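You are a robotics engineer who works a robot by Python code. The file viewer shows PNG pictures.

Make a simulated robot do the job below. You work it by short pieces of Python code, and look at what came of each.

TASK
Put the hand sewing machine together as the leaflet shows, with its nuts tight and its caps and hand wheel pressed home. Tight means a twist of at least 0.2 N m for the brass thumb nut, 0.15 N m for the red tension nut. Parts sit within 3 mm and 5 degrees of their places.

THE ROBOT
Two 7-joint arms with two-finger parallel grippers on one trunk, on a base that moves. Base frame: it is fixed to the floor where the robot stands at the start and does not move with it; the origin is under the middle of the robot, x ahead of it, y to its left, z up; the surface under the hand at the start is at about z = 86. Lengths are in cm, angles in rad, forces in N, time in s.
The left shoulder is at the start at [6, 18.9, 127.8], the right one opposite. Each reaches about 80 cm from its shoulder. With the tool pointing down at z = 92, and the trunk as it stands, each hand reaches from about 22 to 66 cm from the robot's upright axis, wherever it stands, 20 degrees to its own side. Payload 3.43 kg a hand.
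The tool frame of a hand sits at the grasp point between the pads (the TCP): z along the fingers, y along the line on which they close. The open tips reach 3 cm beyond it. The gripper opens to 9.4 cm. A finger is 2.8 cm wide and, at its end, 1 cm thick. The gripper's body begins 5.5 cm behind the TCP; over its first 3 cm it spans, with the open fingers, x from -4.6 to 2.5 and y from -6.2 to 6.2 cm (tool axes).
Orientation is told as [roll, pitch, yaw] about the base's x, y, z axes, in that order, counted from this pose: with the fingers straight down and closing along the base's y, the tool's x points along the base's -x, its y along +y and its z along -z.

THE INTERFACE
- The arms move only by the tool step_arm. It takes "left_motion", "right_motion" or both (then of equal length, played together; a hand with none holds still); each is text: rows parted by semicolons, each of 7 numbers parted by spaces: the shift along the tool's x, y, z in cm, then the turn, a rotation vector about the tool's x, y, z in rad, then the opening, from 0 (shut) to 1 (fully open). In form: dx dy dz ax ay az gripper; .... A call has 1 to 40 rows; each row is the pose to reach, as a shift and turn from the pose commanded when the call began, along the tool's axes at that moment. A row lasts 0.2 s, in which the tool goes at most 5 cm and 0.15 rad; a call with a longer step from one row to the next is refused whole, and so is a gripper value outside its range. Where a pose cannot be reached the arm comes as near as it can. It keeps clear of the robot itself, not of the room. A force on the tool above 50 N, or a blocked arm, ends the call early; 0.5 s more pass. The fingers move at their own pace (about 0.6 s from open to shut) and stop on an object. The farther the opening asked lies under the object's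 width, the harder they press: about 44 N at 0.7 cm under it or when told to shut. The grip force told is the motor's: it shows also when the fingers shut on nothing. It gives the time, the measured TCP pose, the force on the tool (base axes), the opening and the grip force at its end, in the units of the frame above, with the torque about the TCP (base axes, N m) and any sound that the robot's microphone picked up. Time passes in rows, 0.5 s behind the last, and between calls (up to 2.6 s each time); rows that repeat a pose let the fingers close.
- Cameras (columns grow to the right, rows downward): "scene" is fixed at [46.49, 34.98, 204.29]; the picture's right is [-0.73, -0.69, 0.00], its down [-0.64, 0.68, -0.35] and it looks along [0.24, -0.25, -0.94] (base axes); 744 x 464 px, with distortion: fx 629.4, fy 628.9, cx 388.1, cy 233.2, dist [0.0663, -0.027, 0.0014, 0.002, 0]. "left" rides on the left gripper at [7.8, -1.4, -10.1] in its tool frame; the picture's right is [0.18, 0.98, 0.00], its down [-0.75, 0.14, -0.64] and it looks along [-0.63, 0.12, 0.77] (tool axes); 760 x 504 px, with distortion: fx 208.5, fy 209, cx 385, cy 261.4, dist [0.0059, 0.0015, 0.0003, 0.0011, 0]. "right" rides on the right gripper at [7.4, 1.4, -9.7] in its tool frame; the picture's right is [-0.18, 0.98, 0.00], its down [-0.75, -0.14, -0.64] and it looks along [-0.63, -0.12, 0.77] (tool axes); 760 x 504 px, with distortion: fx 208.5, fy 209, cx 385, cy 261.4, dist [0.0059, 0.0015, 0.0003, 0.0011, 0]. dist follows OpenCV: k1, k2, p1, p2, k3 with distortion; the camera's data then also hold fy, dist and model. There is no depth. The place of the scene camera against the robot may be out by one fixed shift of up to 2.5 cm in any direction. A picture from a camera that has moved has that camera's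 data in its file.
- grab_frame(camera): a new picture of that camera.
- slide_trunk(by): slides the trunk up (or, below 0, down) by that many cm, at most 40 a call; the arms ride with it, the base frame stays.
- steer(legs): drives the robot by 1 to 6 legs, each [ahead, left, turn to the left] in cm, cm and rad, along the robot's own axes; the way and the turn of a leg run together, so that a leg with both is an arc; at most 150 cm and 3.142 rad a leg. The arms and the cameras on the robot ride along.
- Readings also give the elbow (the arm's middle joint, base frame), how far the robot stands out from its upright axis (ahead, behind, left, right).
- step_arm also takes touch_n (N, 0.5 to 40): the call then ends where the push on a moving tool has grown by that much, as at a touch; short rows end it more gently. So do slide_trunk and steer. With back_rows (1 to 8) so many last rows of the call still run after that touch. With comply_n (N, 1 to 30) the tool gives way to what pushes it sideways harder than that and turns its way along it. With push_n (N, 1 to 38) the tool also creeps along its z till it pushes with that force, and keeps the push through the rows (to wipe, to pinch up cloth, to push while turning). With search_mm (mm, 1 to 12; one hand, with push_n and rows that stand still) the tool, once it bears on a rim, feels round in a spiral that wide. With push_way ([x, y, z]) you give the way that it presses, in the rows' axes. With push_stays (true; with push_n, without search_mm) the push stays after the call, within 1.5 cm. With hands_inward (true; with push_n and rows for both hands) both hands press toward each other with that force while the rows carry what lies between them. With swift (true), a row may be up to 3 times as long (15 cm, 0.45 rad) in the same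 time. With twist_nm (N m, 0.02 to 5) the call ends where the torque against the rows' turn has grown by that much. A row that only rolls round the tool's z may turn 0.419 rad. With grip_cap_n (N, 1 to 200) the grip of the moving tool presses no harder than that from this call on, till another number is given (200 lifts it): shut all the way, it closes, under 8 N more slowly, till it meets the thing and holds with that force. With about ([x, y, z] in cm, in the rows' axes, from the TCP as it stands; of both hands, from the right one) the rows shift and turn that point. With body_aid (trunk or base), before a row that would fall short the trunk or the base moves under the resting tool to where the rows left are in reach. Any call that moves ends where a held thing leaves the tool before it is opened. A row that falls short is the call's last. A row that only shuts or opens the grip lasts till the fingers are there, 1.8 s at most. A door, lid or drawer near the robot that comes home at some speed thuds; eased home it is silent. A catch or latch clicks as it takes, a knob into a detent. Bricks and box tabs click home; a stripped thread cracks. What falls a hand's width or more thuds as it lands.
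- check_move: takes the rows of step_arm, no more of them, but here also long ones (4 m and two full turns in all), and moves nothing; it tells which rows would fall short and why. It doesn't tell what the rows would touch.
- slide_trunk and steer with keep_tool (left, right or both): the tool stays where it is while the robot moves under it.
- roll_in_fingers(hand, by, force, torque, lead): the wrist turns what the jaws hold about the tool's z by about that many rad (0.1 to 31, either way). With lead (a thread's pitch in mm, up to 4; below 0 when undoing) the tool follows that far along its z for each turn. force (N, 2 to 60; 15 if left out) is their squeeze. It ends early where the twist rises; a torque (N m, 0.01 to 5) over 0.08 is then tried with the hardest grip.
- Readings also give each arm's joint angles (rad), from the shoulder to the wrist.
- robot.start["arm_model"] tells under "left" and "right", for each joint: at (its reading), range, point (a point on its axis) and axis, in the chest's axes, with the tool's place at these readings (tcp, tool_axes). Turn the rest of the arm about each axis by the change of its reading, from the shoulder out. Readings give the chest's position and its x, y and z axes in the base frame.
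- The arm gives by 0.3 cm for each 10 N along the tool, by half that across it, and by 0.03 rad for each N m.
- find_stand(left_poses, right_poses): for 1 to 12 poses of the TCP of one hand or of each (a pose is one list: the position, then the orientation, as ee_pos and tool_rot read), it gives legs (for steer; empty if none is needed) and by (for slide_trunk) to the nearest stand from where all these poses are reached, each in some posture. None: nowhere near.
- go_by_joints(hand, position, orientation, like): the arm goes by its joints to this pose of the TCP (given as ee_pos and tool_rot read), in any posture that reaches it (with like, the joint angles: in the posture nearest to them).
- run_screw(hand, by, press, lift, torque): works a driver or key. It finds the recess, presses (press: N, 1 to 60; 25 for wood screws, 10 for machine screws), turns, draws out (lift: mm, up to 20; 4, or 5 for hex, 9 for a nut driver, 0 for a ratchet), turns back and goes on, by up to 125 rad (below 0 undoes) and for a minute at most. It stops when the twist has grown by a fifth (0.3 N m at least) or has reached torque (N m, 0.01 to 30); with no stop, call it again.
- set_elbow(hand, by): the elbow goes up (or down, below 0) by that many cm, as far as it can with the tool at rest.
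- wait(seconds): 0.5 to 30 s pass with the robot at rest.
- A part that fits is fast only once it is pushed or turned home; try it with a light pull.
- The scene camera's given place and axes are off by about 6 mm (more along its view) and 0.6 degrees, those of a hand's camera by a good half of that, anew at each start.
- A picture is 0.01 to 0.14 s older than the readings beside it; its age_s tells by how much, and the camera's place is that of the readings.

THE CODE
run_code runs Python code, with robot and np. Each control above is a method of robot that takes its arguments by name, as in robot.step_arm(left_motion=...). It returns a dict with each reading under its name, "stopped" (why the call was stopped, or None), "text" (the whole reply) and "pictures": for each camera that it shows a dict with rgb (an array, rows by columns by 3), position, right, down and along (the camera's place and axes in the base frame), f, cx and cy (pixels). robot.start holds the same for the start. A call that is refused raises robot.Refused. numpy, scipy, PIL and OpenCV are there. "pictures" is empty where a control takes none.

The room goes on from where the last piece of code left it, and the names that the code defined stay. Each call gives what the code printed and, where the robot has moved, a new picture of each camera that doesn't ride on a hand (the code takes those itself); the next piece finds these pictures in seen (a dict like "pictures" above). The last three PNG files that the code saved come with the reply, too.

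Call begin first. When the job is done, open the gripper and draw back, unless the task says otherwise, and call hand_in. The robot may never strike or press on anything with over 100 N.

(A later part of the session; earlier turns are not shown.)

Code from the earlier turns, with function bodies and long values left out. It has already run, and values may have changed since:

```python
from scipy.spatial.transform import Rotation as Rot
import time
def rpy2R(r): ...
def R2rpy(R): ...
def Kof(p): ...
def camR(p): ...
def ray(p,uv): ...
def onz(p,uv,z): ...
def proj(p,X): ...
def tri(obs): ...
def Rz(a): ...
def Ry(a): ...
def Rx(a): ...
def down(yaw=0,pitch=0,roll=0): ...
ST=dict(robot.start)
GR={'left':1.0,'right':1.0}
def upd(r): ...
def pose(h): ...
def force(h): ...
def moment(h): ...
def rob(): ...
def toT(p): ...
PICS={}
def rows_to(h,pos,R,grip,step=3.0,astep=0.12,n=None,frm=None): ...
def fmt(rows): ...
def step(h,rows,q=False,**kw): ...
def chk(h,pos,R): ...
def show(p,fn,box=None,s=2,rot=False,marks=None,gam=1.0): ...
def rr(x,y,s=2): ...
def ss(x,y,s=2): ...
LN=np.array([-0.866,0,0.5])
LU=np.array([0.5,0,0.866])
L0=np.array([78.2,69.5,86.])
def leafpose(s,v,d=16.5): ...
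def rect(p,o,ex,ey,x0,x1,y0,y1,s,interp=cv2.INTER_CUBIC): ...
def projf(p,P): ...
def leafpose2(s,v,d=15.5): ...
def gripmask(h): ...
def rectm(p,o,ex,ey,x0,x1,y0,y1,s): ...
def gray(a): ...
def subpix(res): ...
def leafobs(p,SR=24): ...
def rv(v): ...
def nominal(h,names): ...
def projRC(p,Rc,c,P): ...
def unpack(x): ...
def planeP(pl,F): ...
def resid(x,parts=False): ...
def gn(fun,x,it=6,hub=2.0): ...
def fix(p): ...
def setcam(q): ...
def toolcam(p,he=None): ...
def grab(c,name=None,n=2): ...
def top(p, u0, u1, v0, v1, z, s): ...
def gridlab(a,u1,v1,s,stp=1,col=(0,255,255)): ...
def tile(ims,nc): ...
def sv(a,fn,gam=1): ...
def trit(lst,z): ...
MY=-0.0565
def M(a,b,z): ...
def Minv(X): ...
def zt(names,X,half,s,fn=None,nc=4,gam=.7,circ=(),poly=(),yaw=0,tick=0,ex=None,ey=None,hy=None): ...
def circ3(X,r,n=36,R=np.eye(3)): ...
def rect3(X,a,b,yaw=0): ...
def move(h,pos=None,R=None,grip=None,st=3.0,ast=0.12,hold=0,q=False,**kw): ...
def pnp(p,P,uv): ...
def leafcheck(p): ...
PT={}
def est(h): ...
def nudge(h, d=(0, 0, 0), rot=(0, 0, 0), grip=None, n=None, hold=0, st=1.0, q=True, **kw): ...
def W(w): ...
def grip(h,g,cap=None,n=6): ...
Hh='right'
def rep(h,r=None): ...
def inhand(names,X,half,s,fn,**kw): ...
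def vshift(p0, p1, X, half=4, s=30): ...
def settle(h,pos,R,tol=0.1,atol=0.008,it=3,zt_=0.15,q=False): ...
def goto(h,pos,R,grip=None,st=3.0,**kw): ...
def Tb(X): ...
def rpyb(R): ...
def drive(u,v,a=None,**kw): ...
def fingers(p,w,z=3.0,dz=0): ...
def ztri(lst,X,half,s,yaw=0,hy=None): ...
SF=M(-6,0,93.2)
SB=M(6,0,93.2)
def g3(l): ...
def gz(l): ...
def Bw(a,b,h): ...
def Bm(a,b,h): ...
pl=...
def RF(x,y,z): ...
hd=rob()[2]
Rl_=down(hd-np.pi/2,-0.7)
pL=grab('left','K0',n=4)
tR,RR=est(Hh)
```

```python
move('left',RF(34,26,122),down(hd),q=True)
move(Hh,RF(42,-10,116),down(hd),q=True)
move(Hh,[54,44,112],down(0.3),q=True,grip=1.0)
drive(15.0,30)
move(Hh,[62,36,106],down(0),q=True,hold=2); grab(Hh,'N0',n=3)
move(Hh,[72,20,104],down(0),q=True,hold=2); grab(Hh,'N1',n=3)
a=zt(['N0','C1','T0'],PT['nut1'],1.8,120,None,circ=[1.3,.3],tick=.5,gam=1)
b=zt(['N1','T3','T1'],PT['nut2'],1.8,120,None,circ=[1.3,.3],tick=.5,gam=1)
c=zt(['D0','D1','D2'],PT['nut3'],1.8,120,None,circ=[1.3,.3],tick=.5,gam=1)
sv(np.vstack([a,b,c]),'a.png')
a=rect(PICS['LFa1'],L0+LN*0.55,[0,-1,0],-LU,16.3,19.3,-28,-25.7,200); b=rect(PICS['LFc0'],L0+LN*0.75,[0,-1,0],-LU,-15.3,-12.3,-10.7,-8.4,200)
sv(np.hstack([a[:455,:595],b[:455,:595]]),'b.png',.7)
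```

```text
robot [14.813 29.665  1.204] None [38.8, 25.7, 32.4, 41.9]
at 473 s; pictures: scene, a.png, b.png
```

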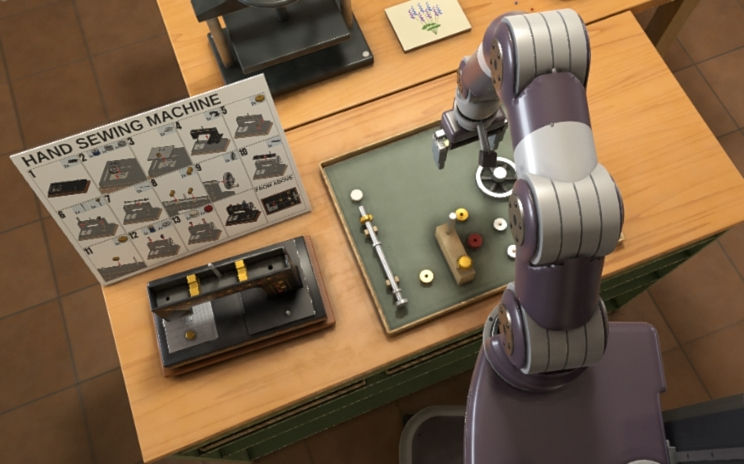

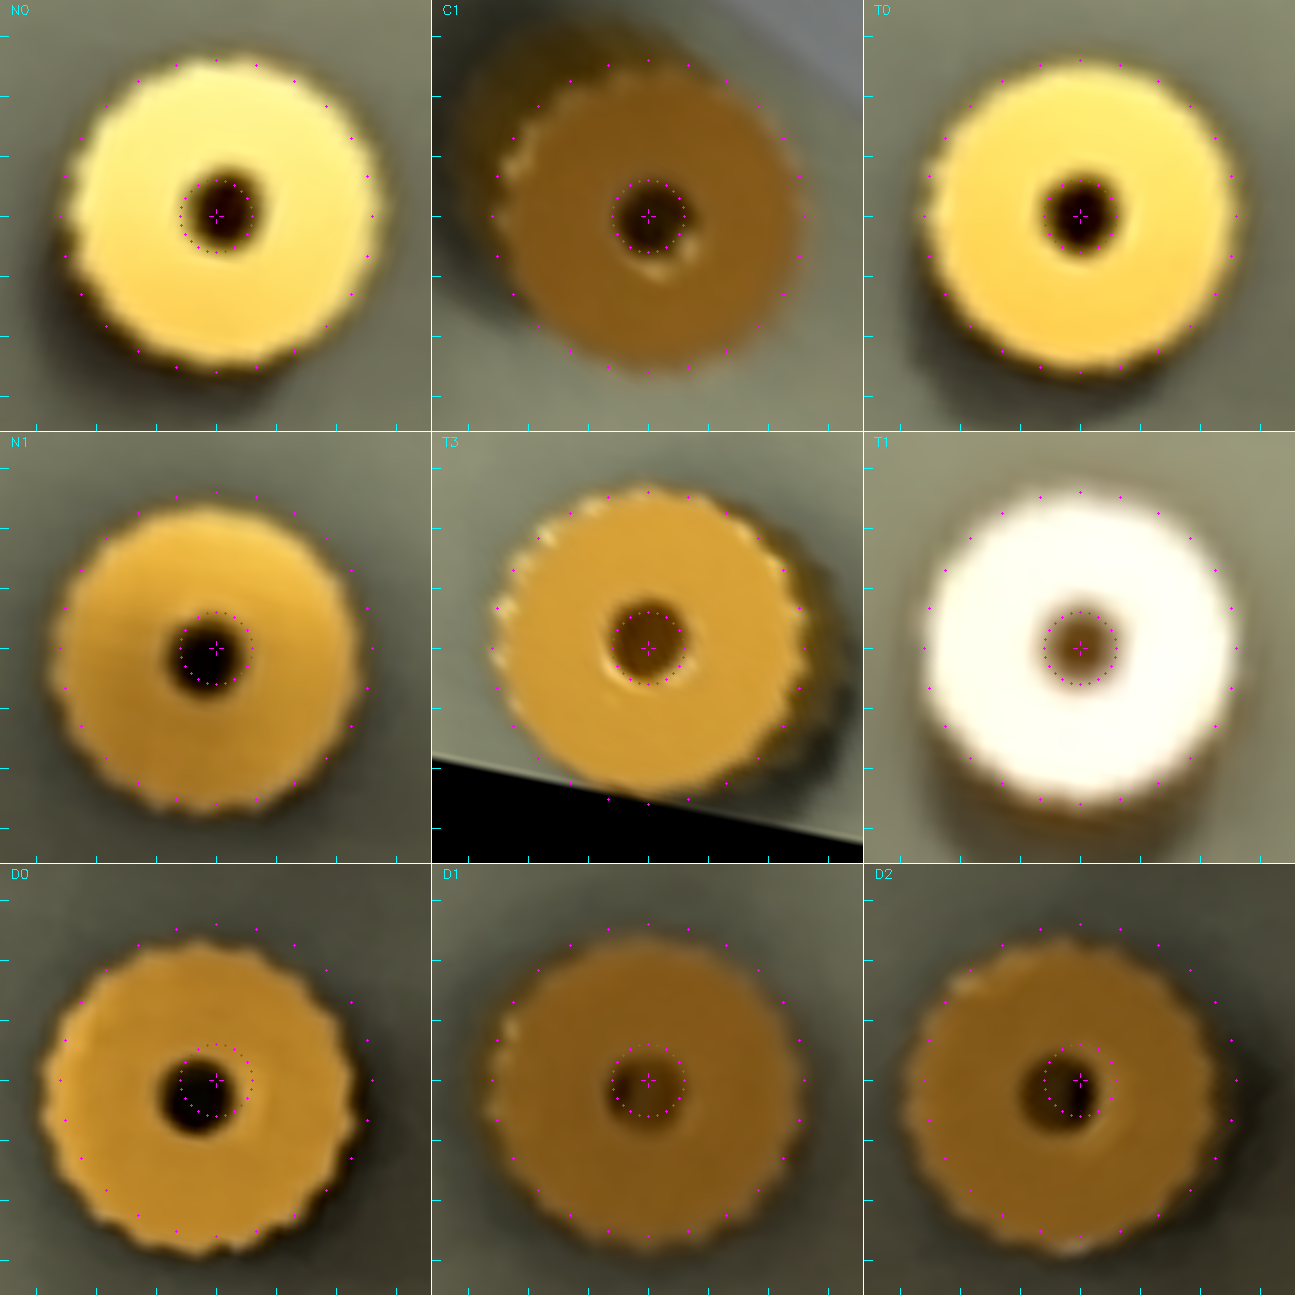

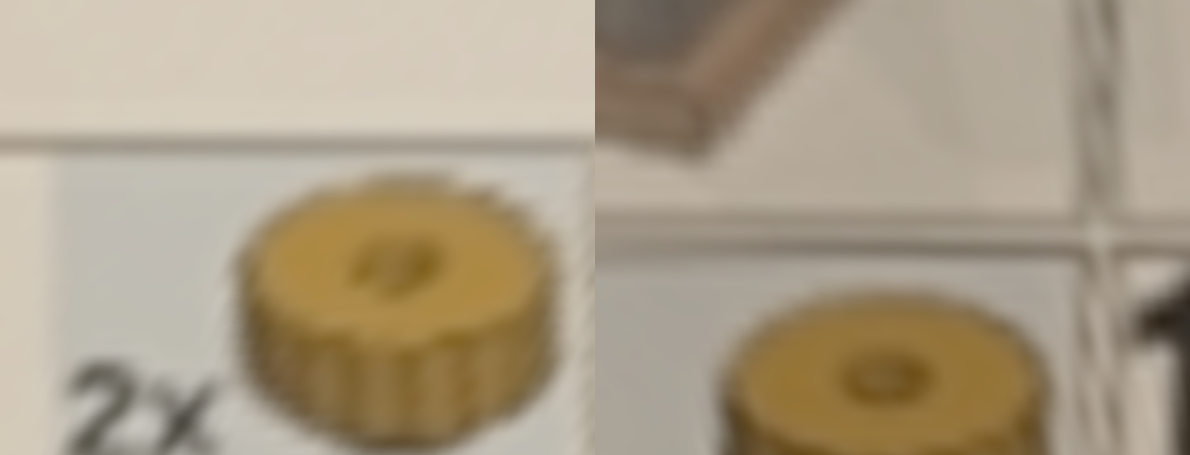

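```python
move(Hh,[72,20,114],down(0),q=True)
move(Hh,RF(34,-22,118),down(0.8),q=True)
drive(16,52,0)
rep('left');rep(Hh)
X=np.array([56.52,33.2,87.7]); Rg=down(-np.pi/2); NOFF=0.6
tg=X-Rg@np.array([NOFF,0,0])
move(Hh,[tg[0],tg[1]+2,108],Rg,grip=W(4.0),q=True)
goto(Hh,[tg[0],tg[1],91.3],Rg,st=2,tol=0.08)
nudge(Hh,[0,0,-1.6],st=0.2,touch_n=3,hold=1,q=False)
grip(Hh,0,cap=30,n=8)
pg=grab(Hh,'N2',n=3); print(pg['tcp'])
nudge(Hh,[0,0,4],q=False)
p=grab(Hh,'N3',n=3)
zn=pg['tcp'][2]-87.7
inhand(['N2','N3'],[NOFF,0,zn],2.2,130,'a.png',circ=[1.3,.32],tick=.5)
```

```text
robot [16.853 52.01   0.006] None [38.9, 25.4, 32.2, 28.2]
left t=483.5 p=[ 50.37  78.03 121.98] rpy=[ 0.003 -0.002  0.008] F=[-0.5 -0.4 -0.2] M=[ 0.05 -0.03  0.01] w=9.41 g=0.0
right t=483.5 p=[ 50.15  29.95 117.93] rpy=[ 0.001  0.004 -0.397] F=[-1.3 -0.7 -0.9] M=[ 0.01 -0.03  0.03] w=9.41 g=0.1
settled(2) err [ 0.045  0.03  -0.092] [ 0.004 -0.003 -0.004]
right t=491.5 p=[56.62 32.76 89.41] rpy=[ 0.003  0.005 -1.575] F=[-0.5  0.6 -0.1] M=[ 0.02  0.01 -0.01] w=4.0 g=0.1
right t=493.7 p=[56.66 32.75 89.43] rpy=[ 0.001  0.003 -1.575] F=[-1.2  0.3 -0.3] M=[-0.    0.01 -0.03] w=2.49 g=26.5
[56.636 32.8   89.447]
right t=494.9 p=[56.58 32.84 93.68] rpy=[ 0.001  0.003 -1.575] F=[ 0.2  0.1 -0.9] M=[-0.02 -0.01  0.04] w=2.49 g=26.3
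at 495 s; pictures: scene, a.png
```

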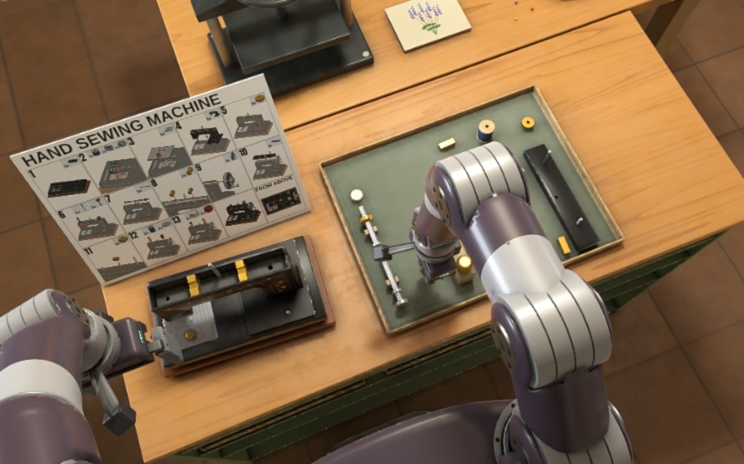

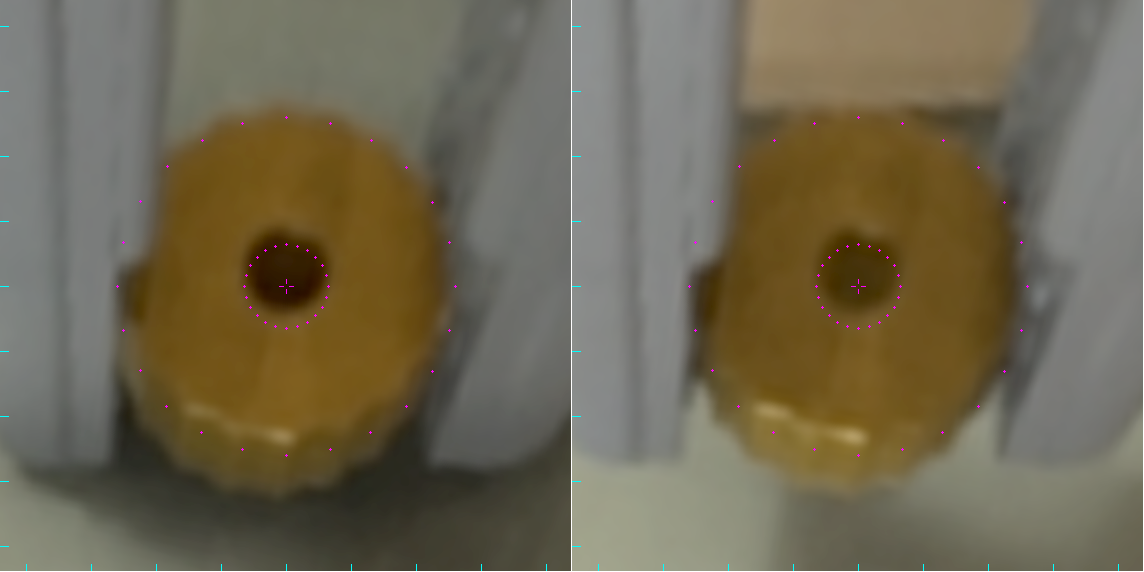

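```python
move('left',[48,78,104],down(0.2),grip=0.05,q=True)
move('left',[48,78,92.5],down(0.2),q=True,hold=2)
move(Hh,[56,36,110],Rg,q=True)
move(Hh,[54,46,114],down(0),q=True)
move(Hh,[54,50,116],down(1.6),q=True)
RN=down(MY+np.pi); NOFF=0.48
SF=M(-6,0,93.25);SB=M(6,0,93.25)
tg=SF-RN@np.array([NOFF,0,0])
move(Hh,[tg[0]-1,tg[1],110],RN,q=True)
goto(Hh,[tg[0],tg[1],99.0],RN,st=1.5,tol=0.1)
print(ST['right_joint angles'])
pL=grab('left','N4',n=4); show(pL,'l.png',rot=True,marks=[SF],s=2)
p=grab(Hh,'N5'); show(p,'r.png',rot=True,marks=[SF],s=1.5)
```

```text
settled(0) err [-0.071 -0.011 -0.083] [ 0.    -0.001  0.004]
[-0.649, 0.801, 0.452, 1.375, 0.0, 0.511, -2.435]
at 512 s; pictures: scene, l.png, r.png
```

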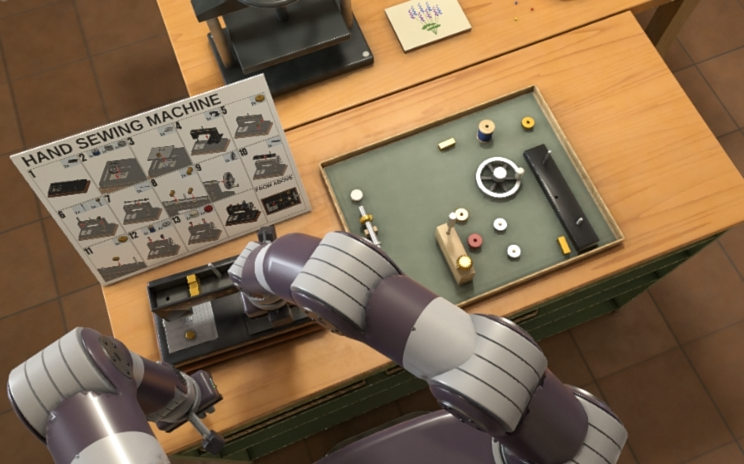

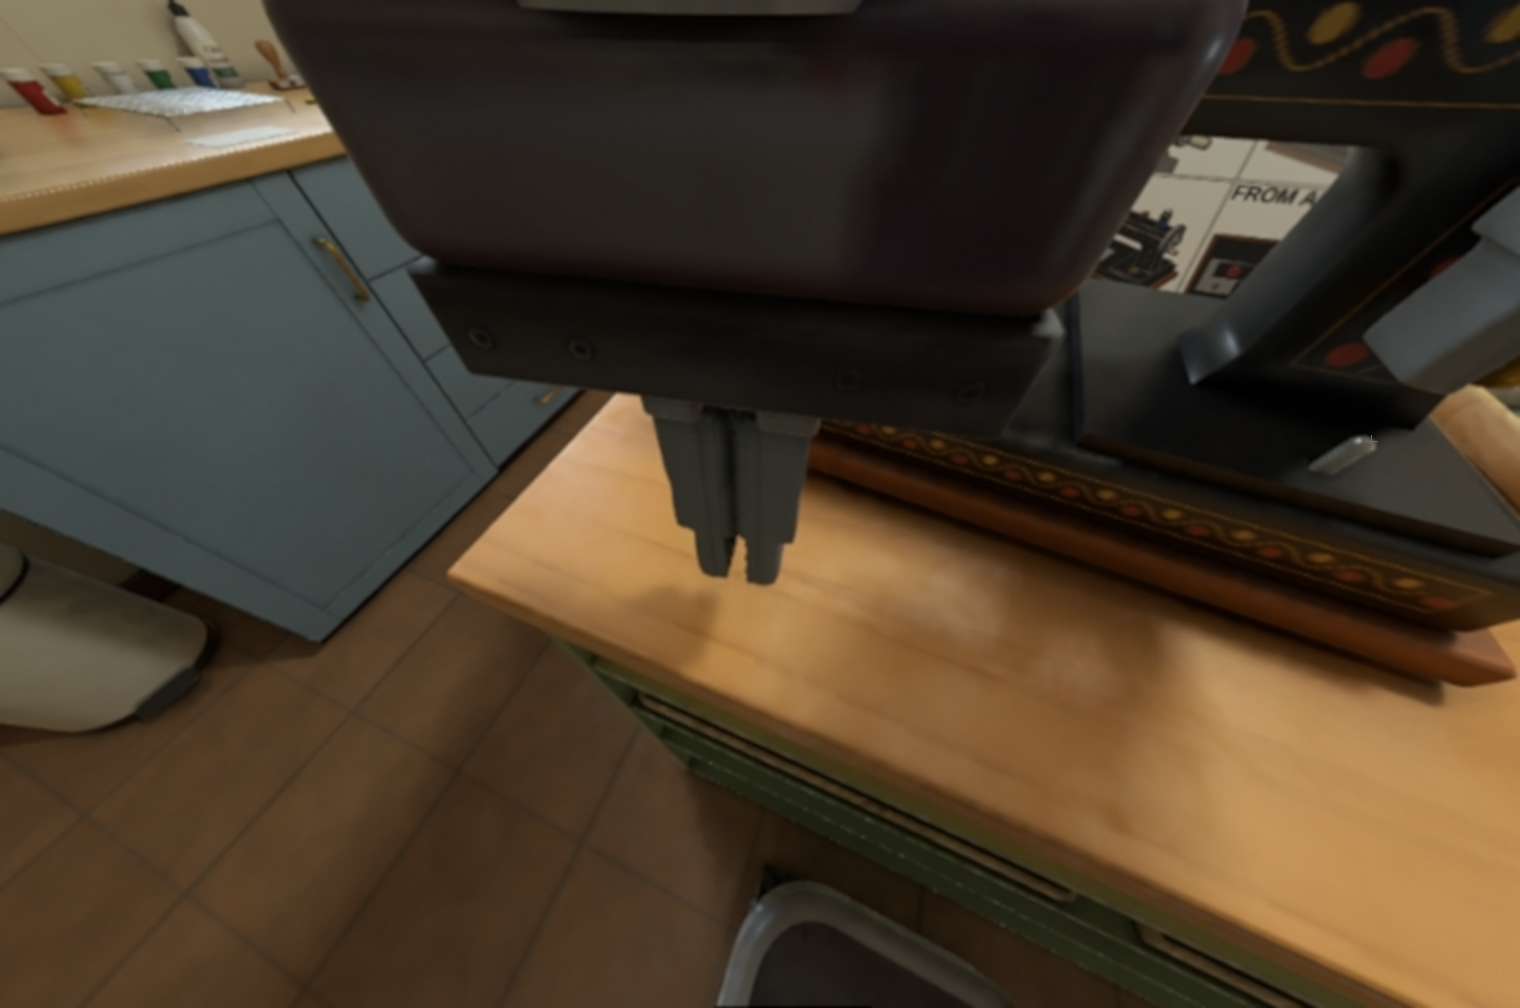

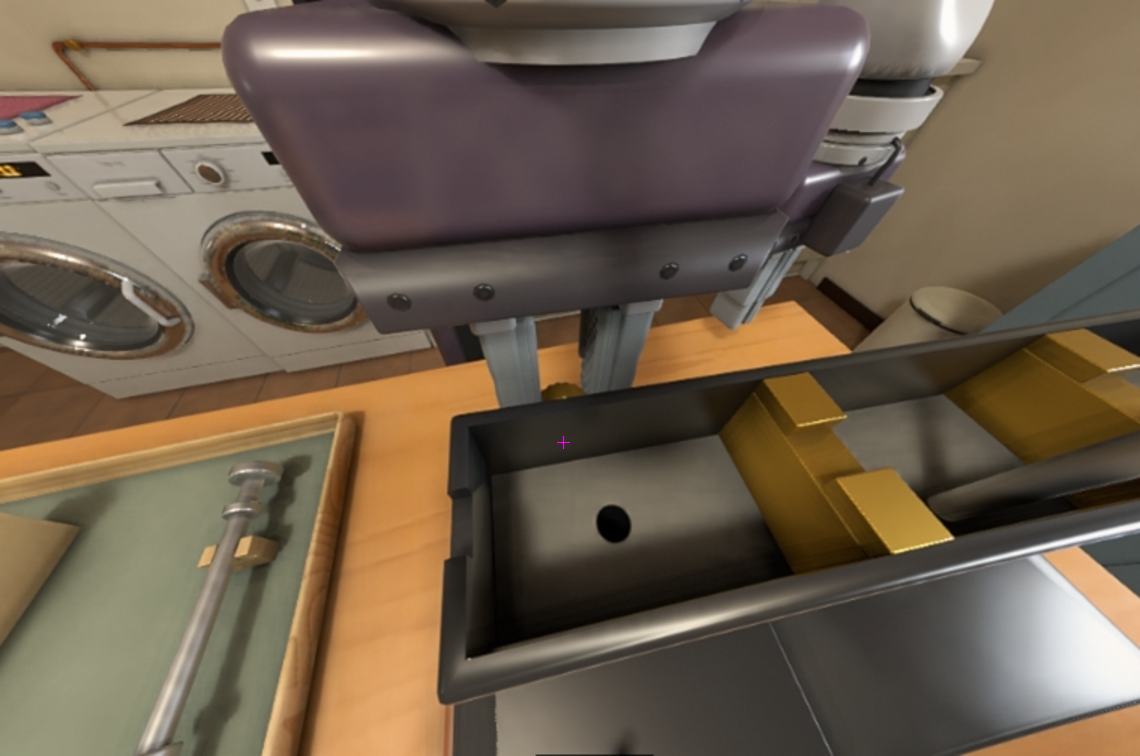

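```python
move('left',[45.5,70.5,92],down(0.85),q=True,st=1.5,hold=2)
move(Hh,[tg[0],tg[1],96.9],RN,st=0.3,touch_n=4,q=True); settle(Hh,[tg[0],tg[1],96.9],RN,tol=0.07)
def side(name,X,fn='l.png',half=3.5,hy=3,s=110,poly=(),gam=.55,n=4,names=None):
    if names is None: grab('left',name,n=n); names=[name]
    d=np.array(X)-PICS[names[0]]['position']; d[2]=0; d/=np.linalg.norm(d)
    return zt(names,X,half,s,fn,ex=[d[1],-d[0],0],ey=[0,0,-1],hy=hy,tick=.5,gam=gam,poly=poly)
side('N6',SF,poly=[circ3(SF,.3)])
show(PICS['N6'],'l2.png',rot=True,s=1.5,gam=.7)
```

```text
settled(3) err [ 0.03   0.196 -0.08 ] [-0.001  0.001 -0.006]
at 517 s; pictures: scene, l.png, l2.png
```

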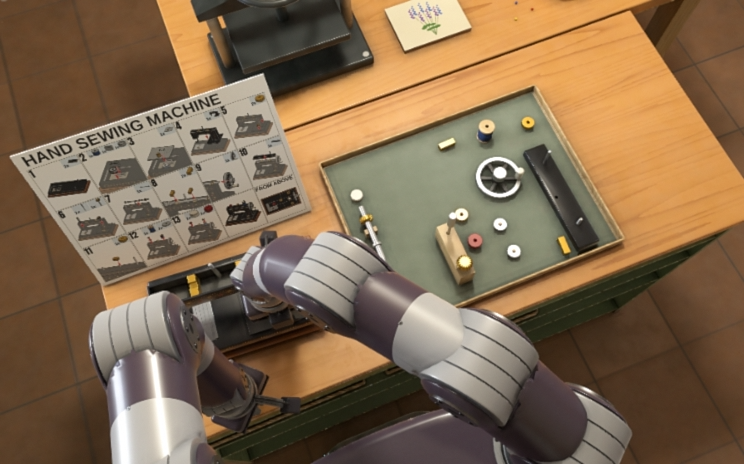

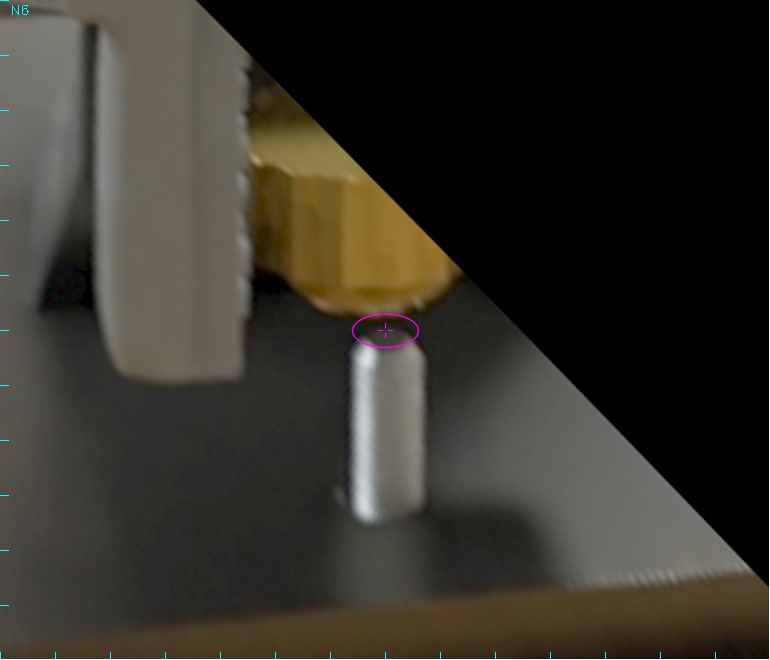

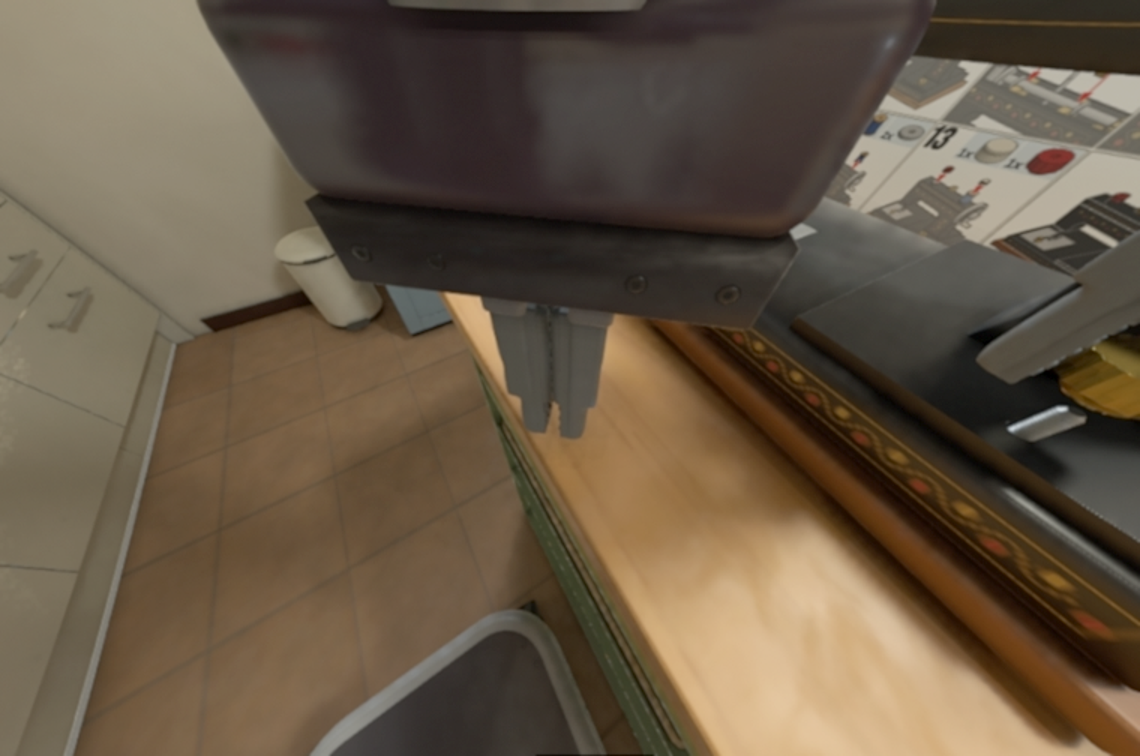

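```python
move('left',[45.8,69.5,92],down(0.7),q=True,st=1.5,hold=2)
nudge(Hh,[0,-0.15,0],hold=2); print(est(Hh)[0]-tg)
grab('left','N6',n=3)
r=nudge(Hh,[0,0,-1.2],st=0.1,touch_n=3,q=False); print(est(Hh)[0]-tg)
grab('left','N7',n=3)
side(None,SF,names=['N6','N7'],poly=[circ3(SF,.3)])
```

```text
[-0.019 -0.058  3.555]
right t=521.2 p=[57.66 59.63 96.22] rpy=[ 0.004 -0.003  3.08 ] F=[-2.2 -0.6  1.2] M=[-0.07  0.02 -0.02] w=2.49 g=26.5 | stopped in row 10 (right hand): the force on the tool changed by as much as was asked; the commanded pose now lies on the row's line, as far along as the tool got
[0.158 0.007 2.934]
at 521 s; pictures: scene, l.png
```

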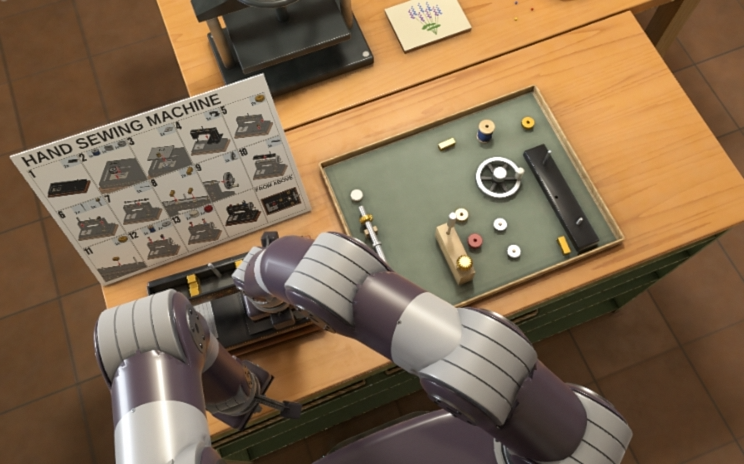

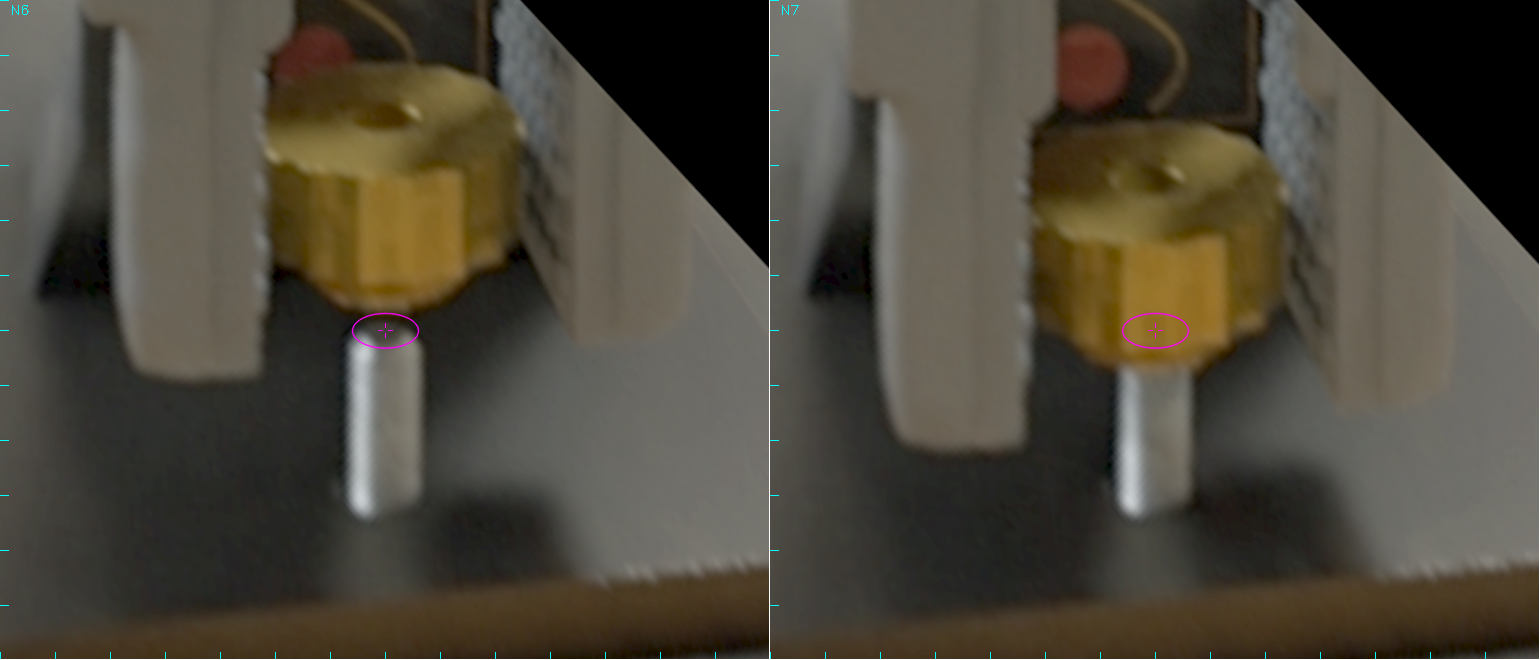

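```python
r=step(Hh,[[0,0,0,0,0,0,0]]*5,push_n=5,search_mm=1.5); print(est(Hh)[0]-tg)
grab('left','N8',n=3)
side(None,SF,names=['N7','N8'],poly=[circ3(SF,.3)])
```

```text
right t=524.7 p=[57.6  59.6  95.25] rpy=[ 0.004 -0.003  3.08 ] F=[-1.9 -1.3  1.4] M=[-0.01  0.04 -0.01] w=2.49 g=26.0 | the right tool went since the first touch: [-0.15, 0.01, -0.91] / stopped in row 5 (right hand): it sank and bears again, or is held from two sides; the commanded pose is now the measured one
[ 0.023 -0.006  2.008]
at 525 s; pictures: scene, l.png
```

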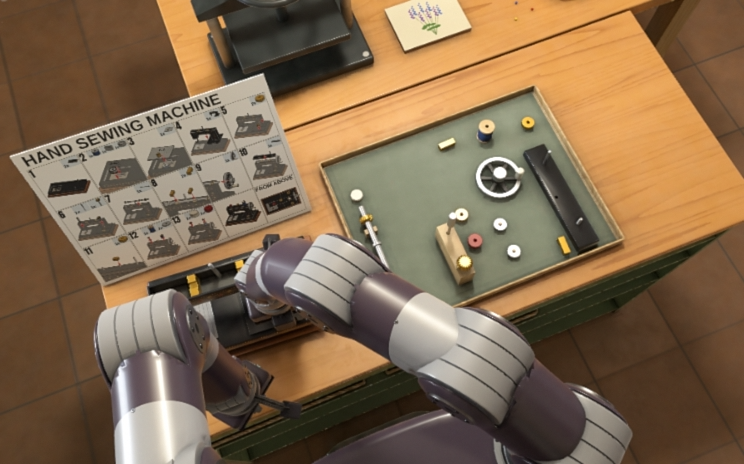

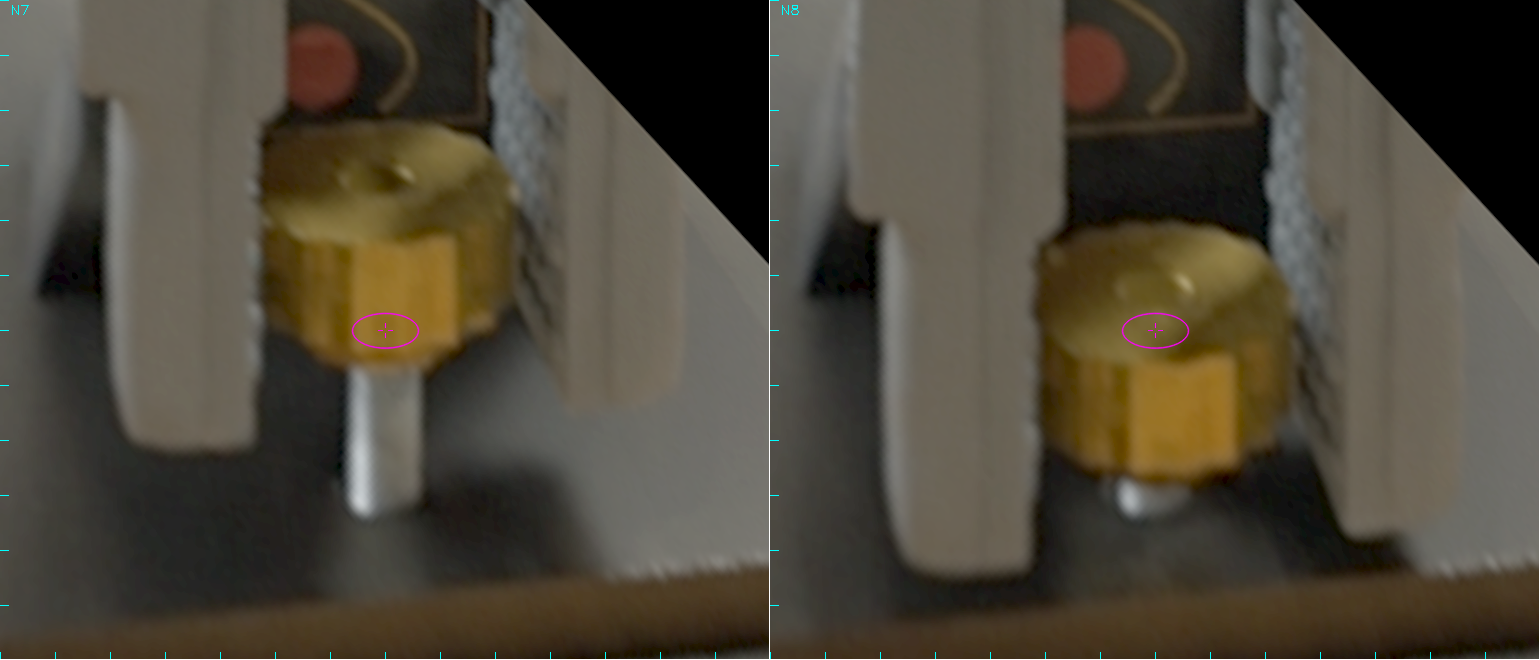

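```python
def ang(h,R0_): return Rot.from_matrix(R0_.T@pose(h)[1]).as_rotvec()[2]
def roll(h,da,off,g=None,n=None,dz=0,hold=0,q=True,**kw):
    g=GR[h] if g is None else g; n=n or max(2,int(np.ceil(abs(da)/0.13)))
    rows=[[0,0,dz*i/n,0,0,da*i/n,g] for i in range(1,n+1)]; rows+=[rows[-1]]*hold
    if off: kw['about']=[off,0,0]
    return step(h,rows,q=q,**kw)
def brief(h,tag=''):
    p,R=pose(h); print(tag,f"ang={ang(h,RN):.2f} c={(p+R@np.array([NOFF,0,0])).round(2)} F={force(h).round(1)} M={moment(h).round(3)} w={ST[h+'_gripper_width']}")
roll(Hh,0.31,NOFF,push_n=4,twist_nm=0.15,q=False); brief(Hh,'fwd')
for i in range(3):
    step(Hh,[[0,0,0,0,0,0,W(3.3)]]*2,q=True); brief(Hh,'open')
    roll(Hh,-0.31-ang(Hh,RN),NOFF,touch_n=5); brief(Hh,'back')
    step(Hh,[[0,0,0,0,0,0,0]]*3,q=True); brief(Hh,'shut')
    r=roll(Hh,0.62,NOFF,push_n=4,twist_nm=0.15); brief(Hh,'fwd')
    if r.get('stopped'): break
grab('left','N9',n=3)
side(None,SF,names=['N8','N9'],poly=[circ3(SF,.3)])
```

```text
right t=525.7 p=[57.39 59.81 95.34] rpy=[ 0.002 -0.003  2.77 ] F=[-3.  -1.6  4. ] M=[ 0.04 -0.   -0.03] w=2.49 g=26.6
fwd ang=0.32 c=[57.84 59.64 95.34] F=[-3.  -1.6  4. ] M=[ 0.045 -0.001 -0.03 ] w=2.49
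open ang=0.32 c=[57.88 59.67 95.37] F=[0.9 0.3 0.4] M=[ 0.009 -0.018  0.   ] w=3.28
back ang=-0.31 c=[57.97 59.62 95.11] F=[ 0.4 -0.1  0.4] M=[0.   0.   0.02] w=3.28
shut ang=-0.31 c=[58.01 59.5  95.3 ] F=[-1.1  0.7  0.5] M=[ 0.053 -0.019 -0.01 ] w=2.51
fwd ang=0.31 c=[57.94 59.61 95.19] F=[-2.5  0.   4.5] M=[ 0.013 -0.027  0.03 ] w=2.51
open ang=0.31 c=[57.96 59.58 95.18] F=[-0.1 -0.   0.9] M=[-0.009 -0.004  0.01 ] w=3.3
back ang=-0.31 c=[57.96 59.41 95.19] F=[0.8 0.8 0.3] M=[0.018 0.031 0.03 ] w=3.3
shut ang=-0.31 c=[58.05 59.61 95.08] F=[-0.7  2.7  1.1] M=[0.    0.022 0.01 ] w=2.51
fwd ang=0.31 c=[58.   59.49 95.12] F=[-3.  -0.3  5.9] M=[0.009 0.027 0.05 ] w=2.51
open ang=0.31 c=[58.04 59.49 95.14] F=[-0.  -0.7  0.2] M=[0.009 0.027 0.   ] w=3.28
back ang=-0.32 c=[58.08 59.37 94.95] F=[-0.1 -0.8 -0.1] M=[ 0.009 -0.018  0.   ] w=3.28
shut ang=-0.31 c=[58.04 59.57 95.05] F=[-0.8  4.6 -0.1] M=[ 0.027  0.013 -0.02 ] w=2.48
fwd ang=0.30 c=[58.1  59.44 95.03] F=[-1.8  2.4  3.9] M=[-0.044  0.023  0.02 ] w=2.48
at 542 s; pictures: scene, l.png
```

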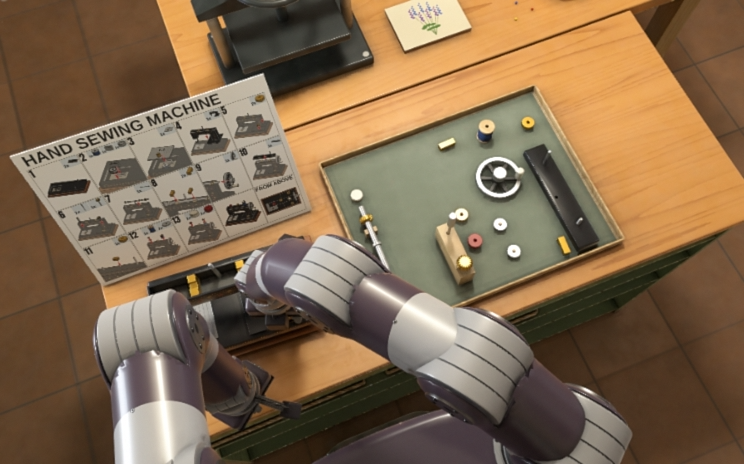

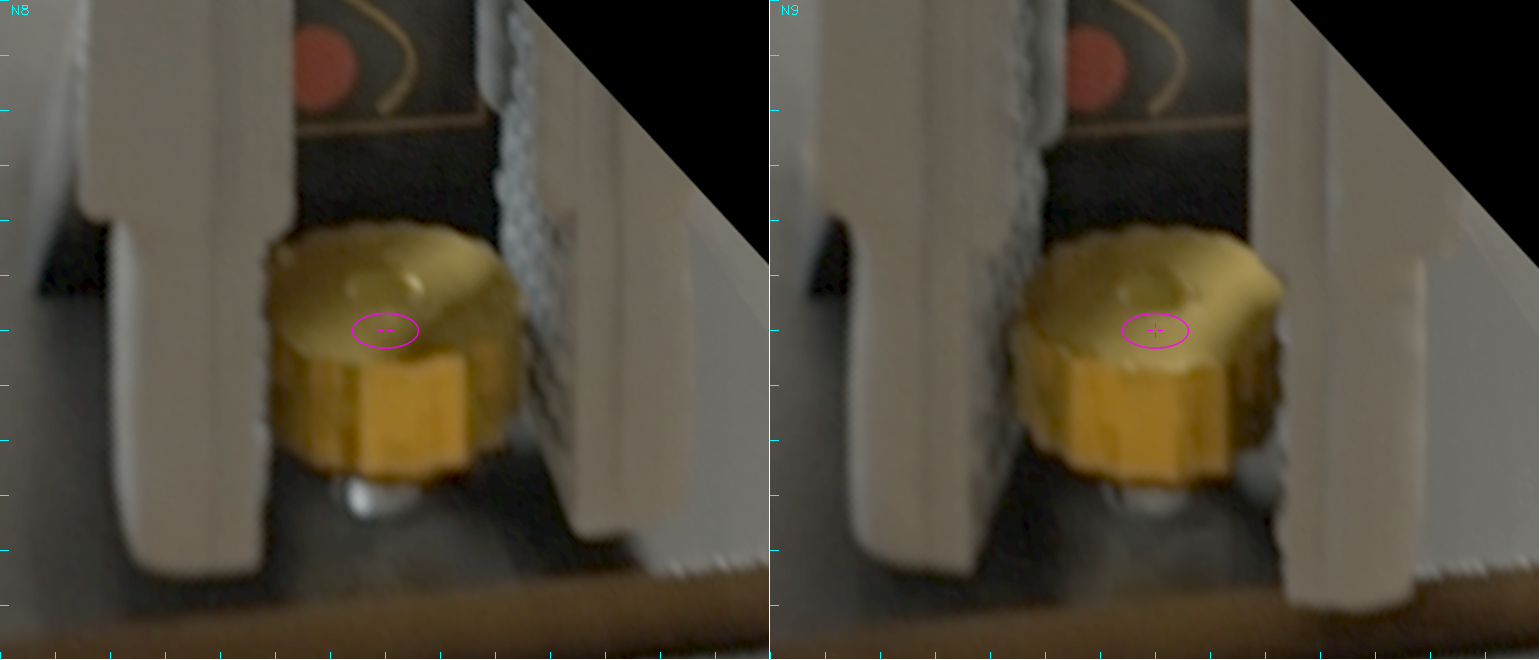

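```python
def backto(h,C,Rn_,a,off,g,tn_=6):
    R=Rn_@Rz(a); pos=np.array(C)-R@np.array([off,0,0])
    p0,Rc=est(h); e=pos-p0
    rows=rows_to(h,pos,R,g,n=5,frm=(p0,Rc)); rows+=[rows[-1]]
    return step(h,rows,q=True,touch_n=tn_)
def tq(h,off):
    p,R=pose(h); m=moment(h)-np.cross(R@np.array([off,0,0])/100,force(h)); return float(m@R[:,2])
def strokes(h,C,Rn_,off,n,amp=0.31,tw=0.12,wopen=3.3,dz=0.0,verbose=False):
    C=np.array(C,float)
    for i in range(n):
        step(h,[[0,0,0,0,0,0,W(wopen)]]*2,q=True)
        r=backto(h,C,Rn_,-amp,off,W(wopen))
        if r.get('stopped'): print('touch on back stroke'); return r
        step(h,[[0,0,0,0,0,0,0]]*3,q=True); f0=force(h); w=ST[h+'_gripper_width']
        a0=ang(h,Rn_)
        r=roll(h,amp-a0,off,n=max(6,int(2*amp/0.2)),twist_nm=tw,dz=dz)
        p,R=pose(h)
        if verbose or r.get('stopped') or i==n-1 or np.linalg.norm(force(h))>8: print(i,f"w={w} Fshut={f0.round(1)} ang={ang(h,Rn_):.2f} c={(p+R@np.array([off,0,0])).round(2)} F={force(h).round(1)} T={tq(h,off):.3f}")
        if r.get('stopped'): return r
    return r
t0=time.time()
CF=[57.92,59.58,95.35]
r=strokes(Hh,CF,RN,NOFF,12,verbose=True); print(time.time()-t0)
grab('left','N10',n=3)
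side(None,SF,names=['N9','N10'],poly=[circ3(SF,.3)])
```

```text
0 w=2.5 Fshut=[-1.9  1.1  0.8] ang=0.32 c=[57.82 59.65 95.26] F=[3.1 0.8 1.2] T=-0.051
1 w=2.49 Fshut=[ 0.7 -1.8  0. ] ang=0.31 c=[58.13 59.51 95.47] F=[ 1.4 -5.7  0.8] T=-0.033
2 w=2.49 Fshut=[ 3.3 -5.2  0.4] ang=0.31 c=[57.95 59.59 95.3 ] F=[ 2.4 -6.6  2.2] T=-0.056
3 w=2.49 Fshut=[ 2.9 -7.6 -0.9] ang=0.31 c=[57.81 59.6  95.46] F=[ 2.  -5.4  1.5] T=-0.042
4 w=2.5 Fshut=[ 0.2 -4.2  0. ] ang=0.31 c=[58.01 59.53 95.26] F=[ 0.7 -5.2  0.9] T=-0.041
5 w=2.5 Fshut=[ 3.2 -5.7 -0.9] ang=0.31 c=[57.98 59.59 95.27] F=[ 2.  -5.2  1.3] T=-0.051
6 w=2.47 Fshut=[ 2.5 -8.8  2.2] ang=0.31 c=[58.09 59.48 95.64] F=[ 2.3 -6.8  1.8] T=-0.018
7 w=2.49 Fshut=[  1.4 -11.    3. ] ang=0.31 c=[57.67 59.54 95.27] F=[ 1.  -8.5  1.2] T=-0.016
8 w=2.51 Fshut=[ 2.7 -9.4 -0.5] ang=0.32 c=[58.06 59.5  95.34] F=[  5.4 -12.5   1.5] T=-0.008
9 w=2.48 Fshut=[  3.  -13.1   0.7] ang=0.31 c=[57.81 59.61 95.51] F=[  1.3 -10.4   3. ] T=-0.003
10 w=2.38 Fshut=[  3.7 -12.    0.3] ang=0.31 c=[58.12 59.49 95.32] F=[  2.9 -14.5   2.8] T=-0.041
right t=608.9 p=[57.29 59.78 95.37] rpy=[-0.005 -0.006 -2.892] F=[ 1.  -3.3  1.5] M=[-0.11 -0.03 -0.03] w=3.32 g=1.8 | stopped in row 6 (right hand): the force on the tool changed by as much as was asked; the commanded pose now lies on the row's line, as far along as the tool got
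touch on back stroke
107.58084177970886
at 609 s; pictures: scene, l.png
```

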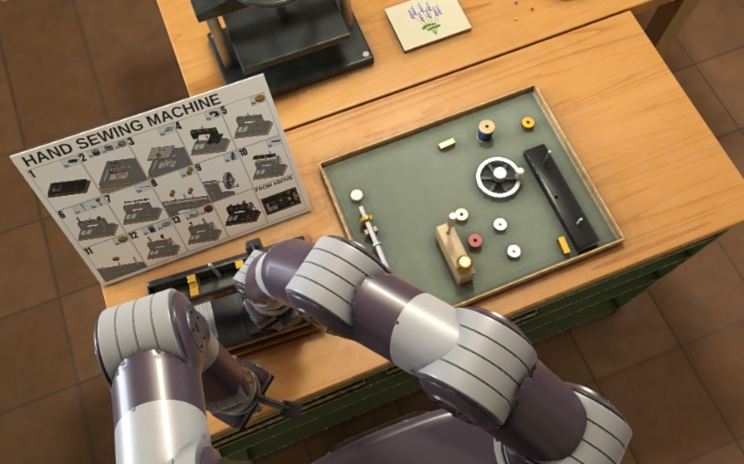

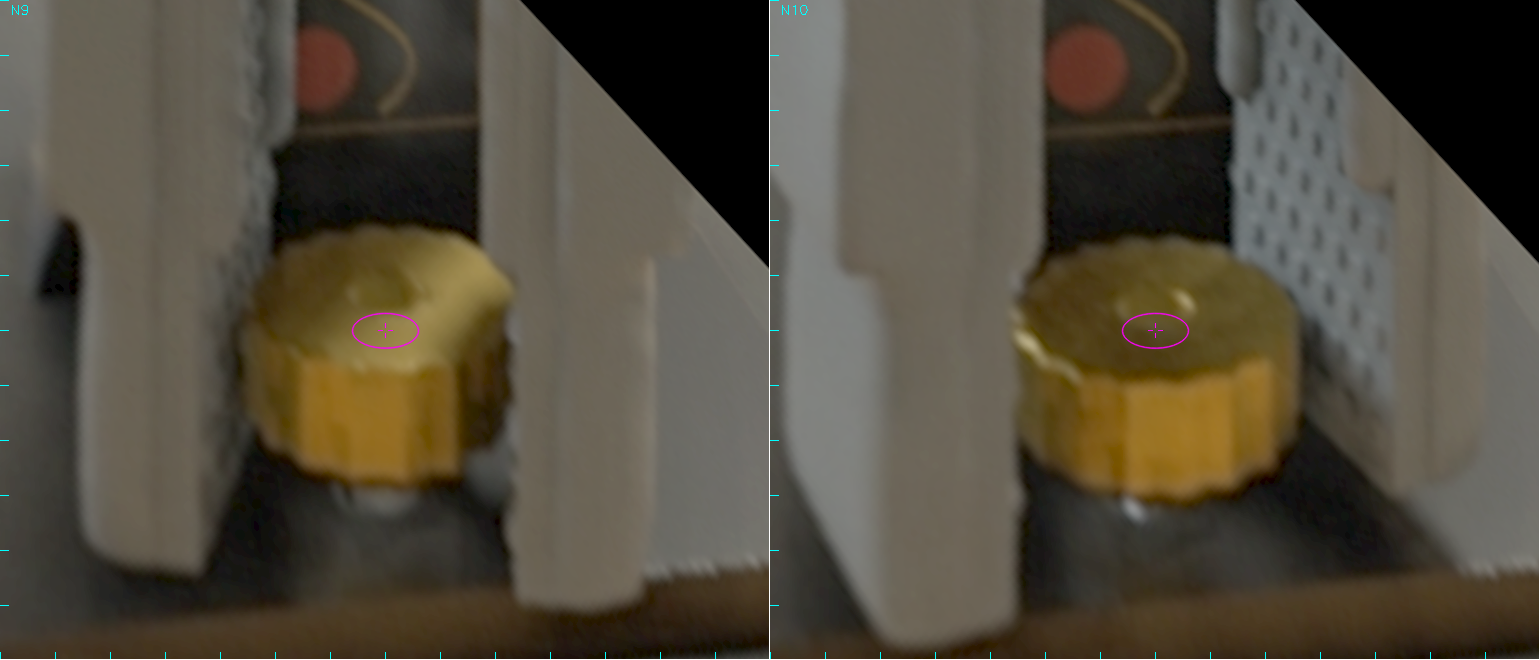

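```python
def recentre(h,C,R,off,tol=0.1,it=3):
    for j in range(it):
        p,Rc=est(h); e=np.array(C)-(p+Rc@np.array([off,0,0])); er=Rot.from_matrix(R@Rc.T).as_rotvec(); er[2]=0
        if np.linalg.norm(e[:2])<tol and abs(e[2])<0.15 and np.linalg.norm(er)<0.01: break
        nudge(h,0.7*e,0.7*er,hold=1)
    return e
def unload(h,thr=3.0,it=3,k=110.):
    for j in range(it):
        f=force(h).copy(); f[2]=0
        if np.linalg.norm(f)<thr: break
        nudge(h,f/k,hold=2)
def strokes(h,C,Rn_,off,n,amp=0.31,tw=0.12,wopen=3.4,dz=0.0,verbose=False):
    C=np.array(C,float)
    for i in range(n):
        step(h,[[0,0,0,0,0,0,W(wopen)]]*3,q=True)
        da=-amp-ang(h,Rn_)
        if abs(da)>0.03:
            r=roll(h,da,off,n=max(4,int(abs(da)/0.15)),hold=1)
            if r.get('stopped') or np.linalg.norm(force(h))>4: rep(h,r); print('touch on back stroke'); return r
        e=recentre(h,C,Rn_@Rz(-amp),off,it=2)
        step(h,[[0,0,0,0,0,0,0]]*3,q=True); f0=force(h); w=ST[h+'_gripper_width']
        unload(h)
        r=roll(h,amp-ang(h,Rn_),off,n=max(6,int(2*amp/0.15)),twist_nm=tw,dz=dz)
        p,R=pose(h)
        if verbose or r.get('stopped') or i==n-1 or np.linalg.norm(force(h))>8: print(i,f"w={w} Fshut={f0.round(1)} ang={ang(h,Rn_):.2f} c={(p+R@np.array([off,0,0])).round(2)} F={force(h).round(1)} T={tq(h,off):.3f}")
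        if r.get('stopped'): return r
        unload(h,4)
    return r
grip(Hh,W(4.0),n=3)
print(recentre(Hh,CF,RN@Rz(-0.31),NOFF,it=4))
r=strokes(Hh,CF,RN,NOFF,10,verbose=True)
grab('left','N11',n=3)
side(None,SF,names=['N10','N11'],poly=[circ3(SF,.3)])
```

```text
right t=609.6 p=[57.31 59.84 95.4 ] rpy=[-0.005 -0.006 -2.892] F=[-0.2 -0.5  0.4] M=[0.02 0.01 0.  ] w=4.02 g=0.1
[-0.021  0.013  0.023]
0 w=2.4 Fshut=[ 1.4 -1.9 -0.2] ang=0.31 c=[57.97 59.57 95.29] F=[-1.4  0.4  0. ] T=-0.031
1 w=2.39 Fshut=[ 0.4 -1.5 -0.4] ang=0.32 c=[58.08 59.64 95.27] F=[ 2.5 -3.1 -0.5] T=-0.030
2 w=2.42 Fshut=[-2.6 -0.   0.3] ang=0.31 c=[57.94 59.69 95.33] F=[-1.   1.7  0. ] T=-0.064
3 w=2.38 Fshut=[-0.9 -1.9  1.6] ang=0.31 c=[57.99 59.66 95.4 ] F=[-2.5  0.   0.2] T=-0.024
4 w=2.39 Fshut=[-1.2  2.7 -0.6] ang=0.32 c=[58.03 59.5  95.39] F=[ 1.3 -1.4  1.1] T=-0.024
5 w=2.39 Fshut=[ 0.6 -3.3 -0.3] ang=0.31 c=[57.88 59.42 95.44] F=[ 3.3 -2.7  0.9] T=-0.047
6 w=2.42 Fshut=[ 0.8 -1.7 -0.3] ang=0.31 c=[58.02 59.5  95.43] F=[ 2.6 -2.9  1.4] T=-0.019
7 w=2.37 Fshut=[-2.3 -1.7  0.8] ang=0.32 c=[57.85 59.48 95.37] F=[-1.1 -3.4  1.9] T=-0.007
8 w=2.41 Fshut=[ 0.3 -2.2  0.1] ang=0.31 c=[57.83 59.63 95.33] F=[ 0.4 -1.9  0.3] T=-0.038
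9 w=2.42 Fshut=[ 1.1 -2.5 -0.8] ang=0.31 c=[57.93 59.56 95.24] F=[ 0.1 -4.3  1.2] T=-0.029
at 665 s; pictures: scene, l.png
```

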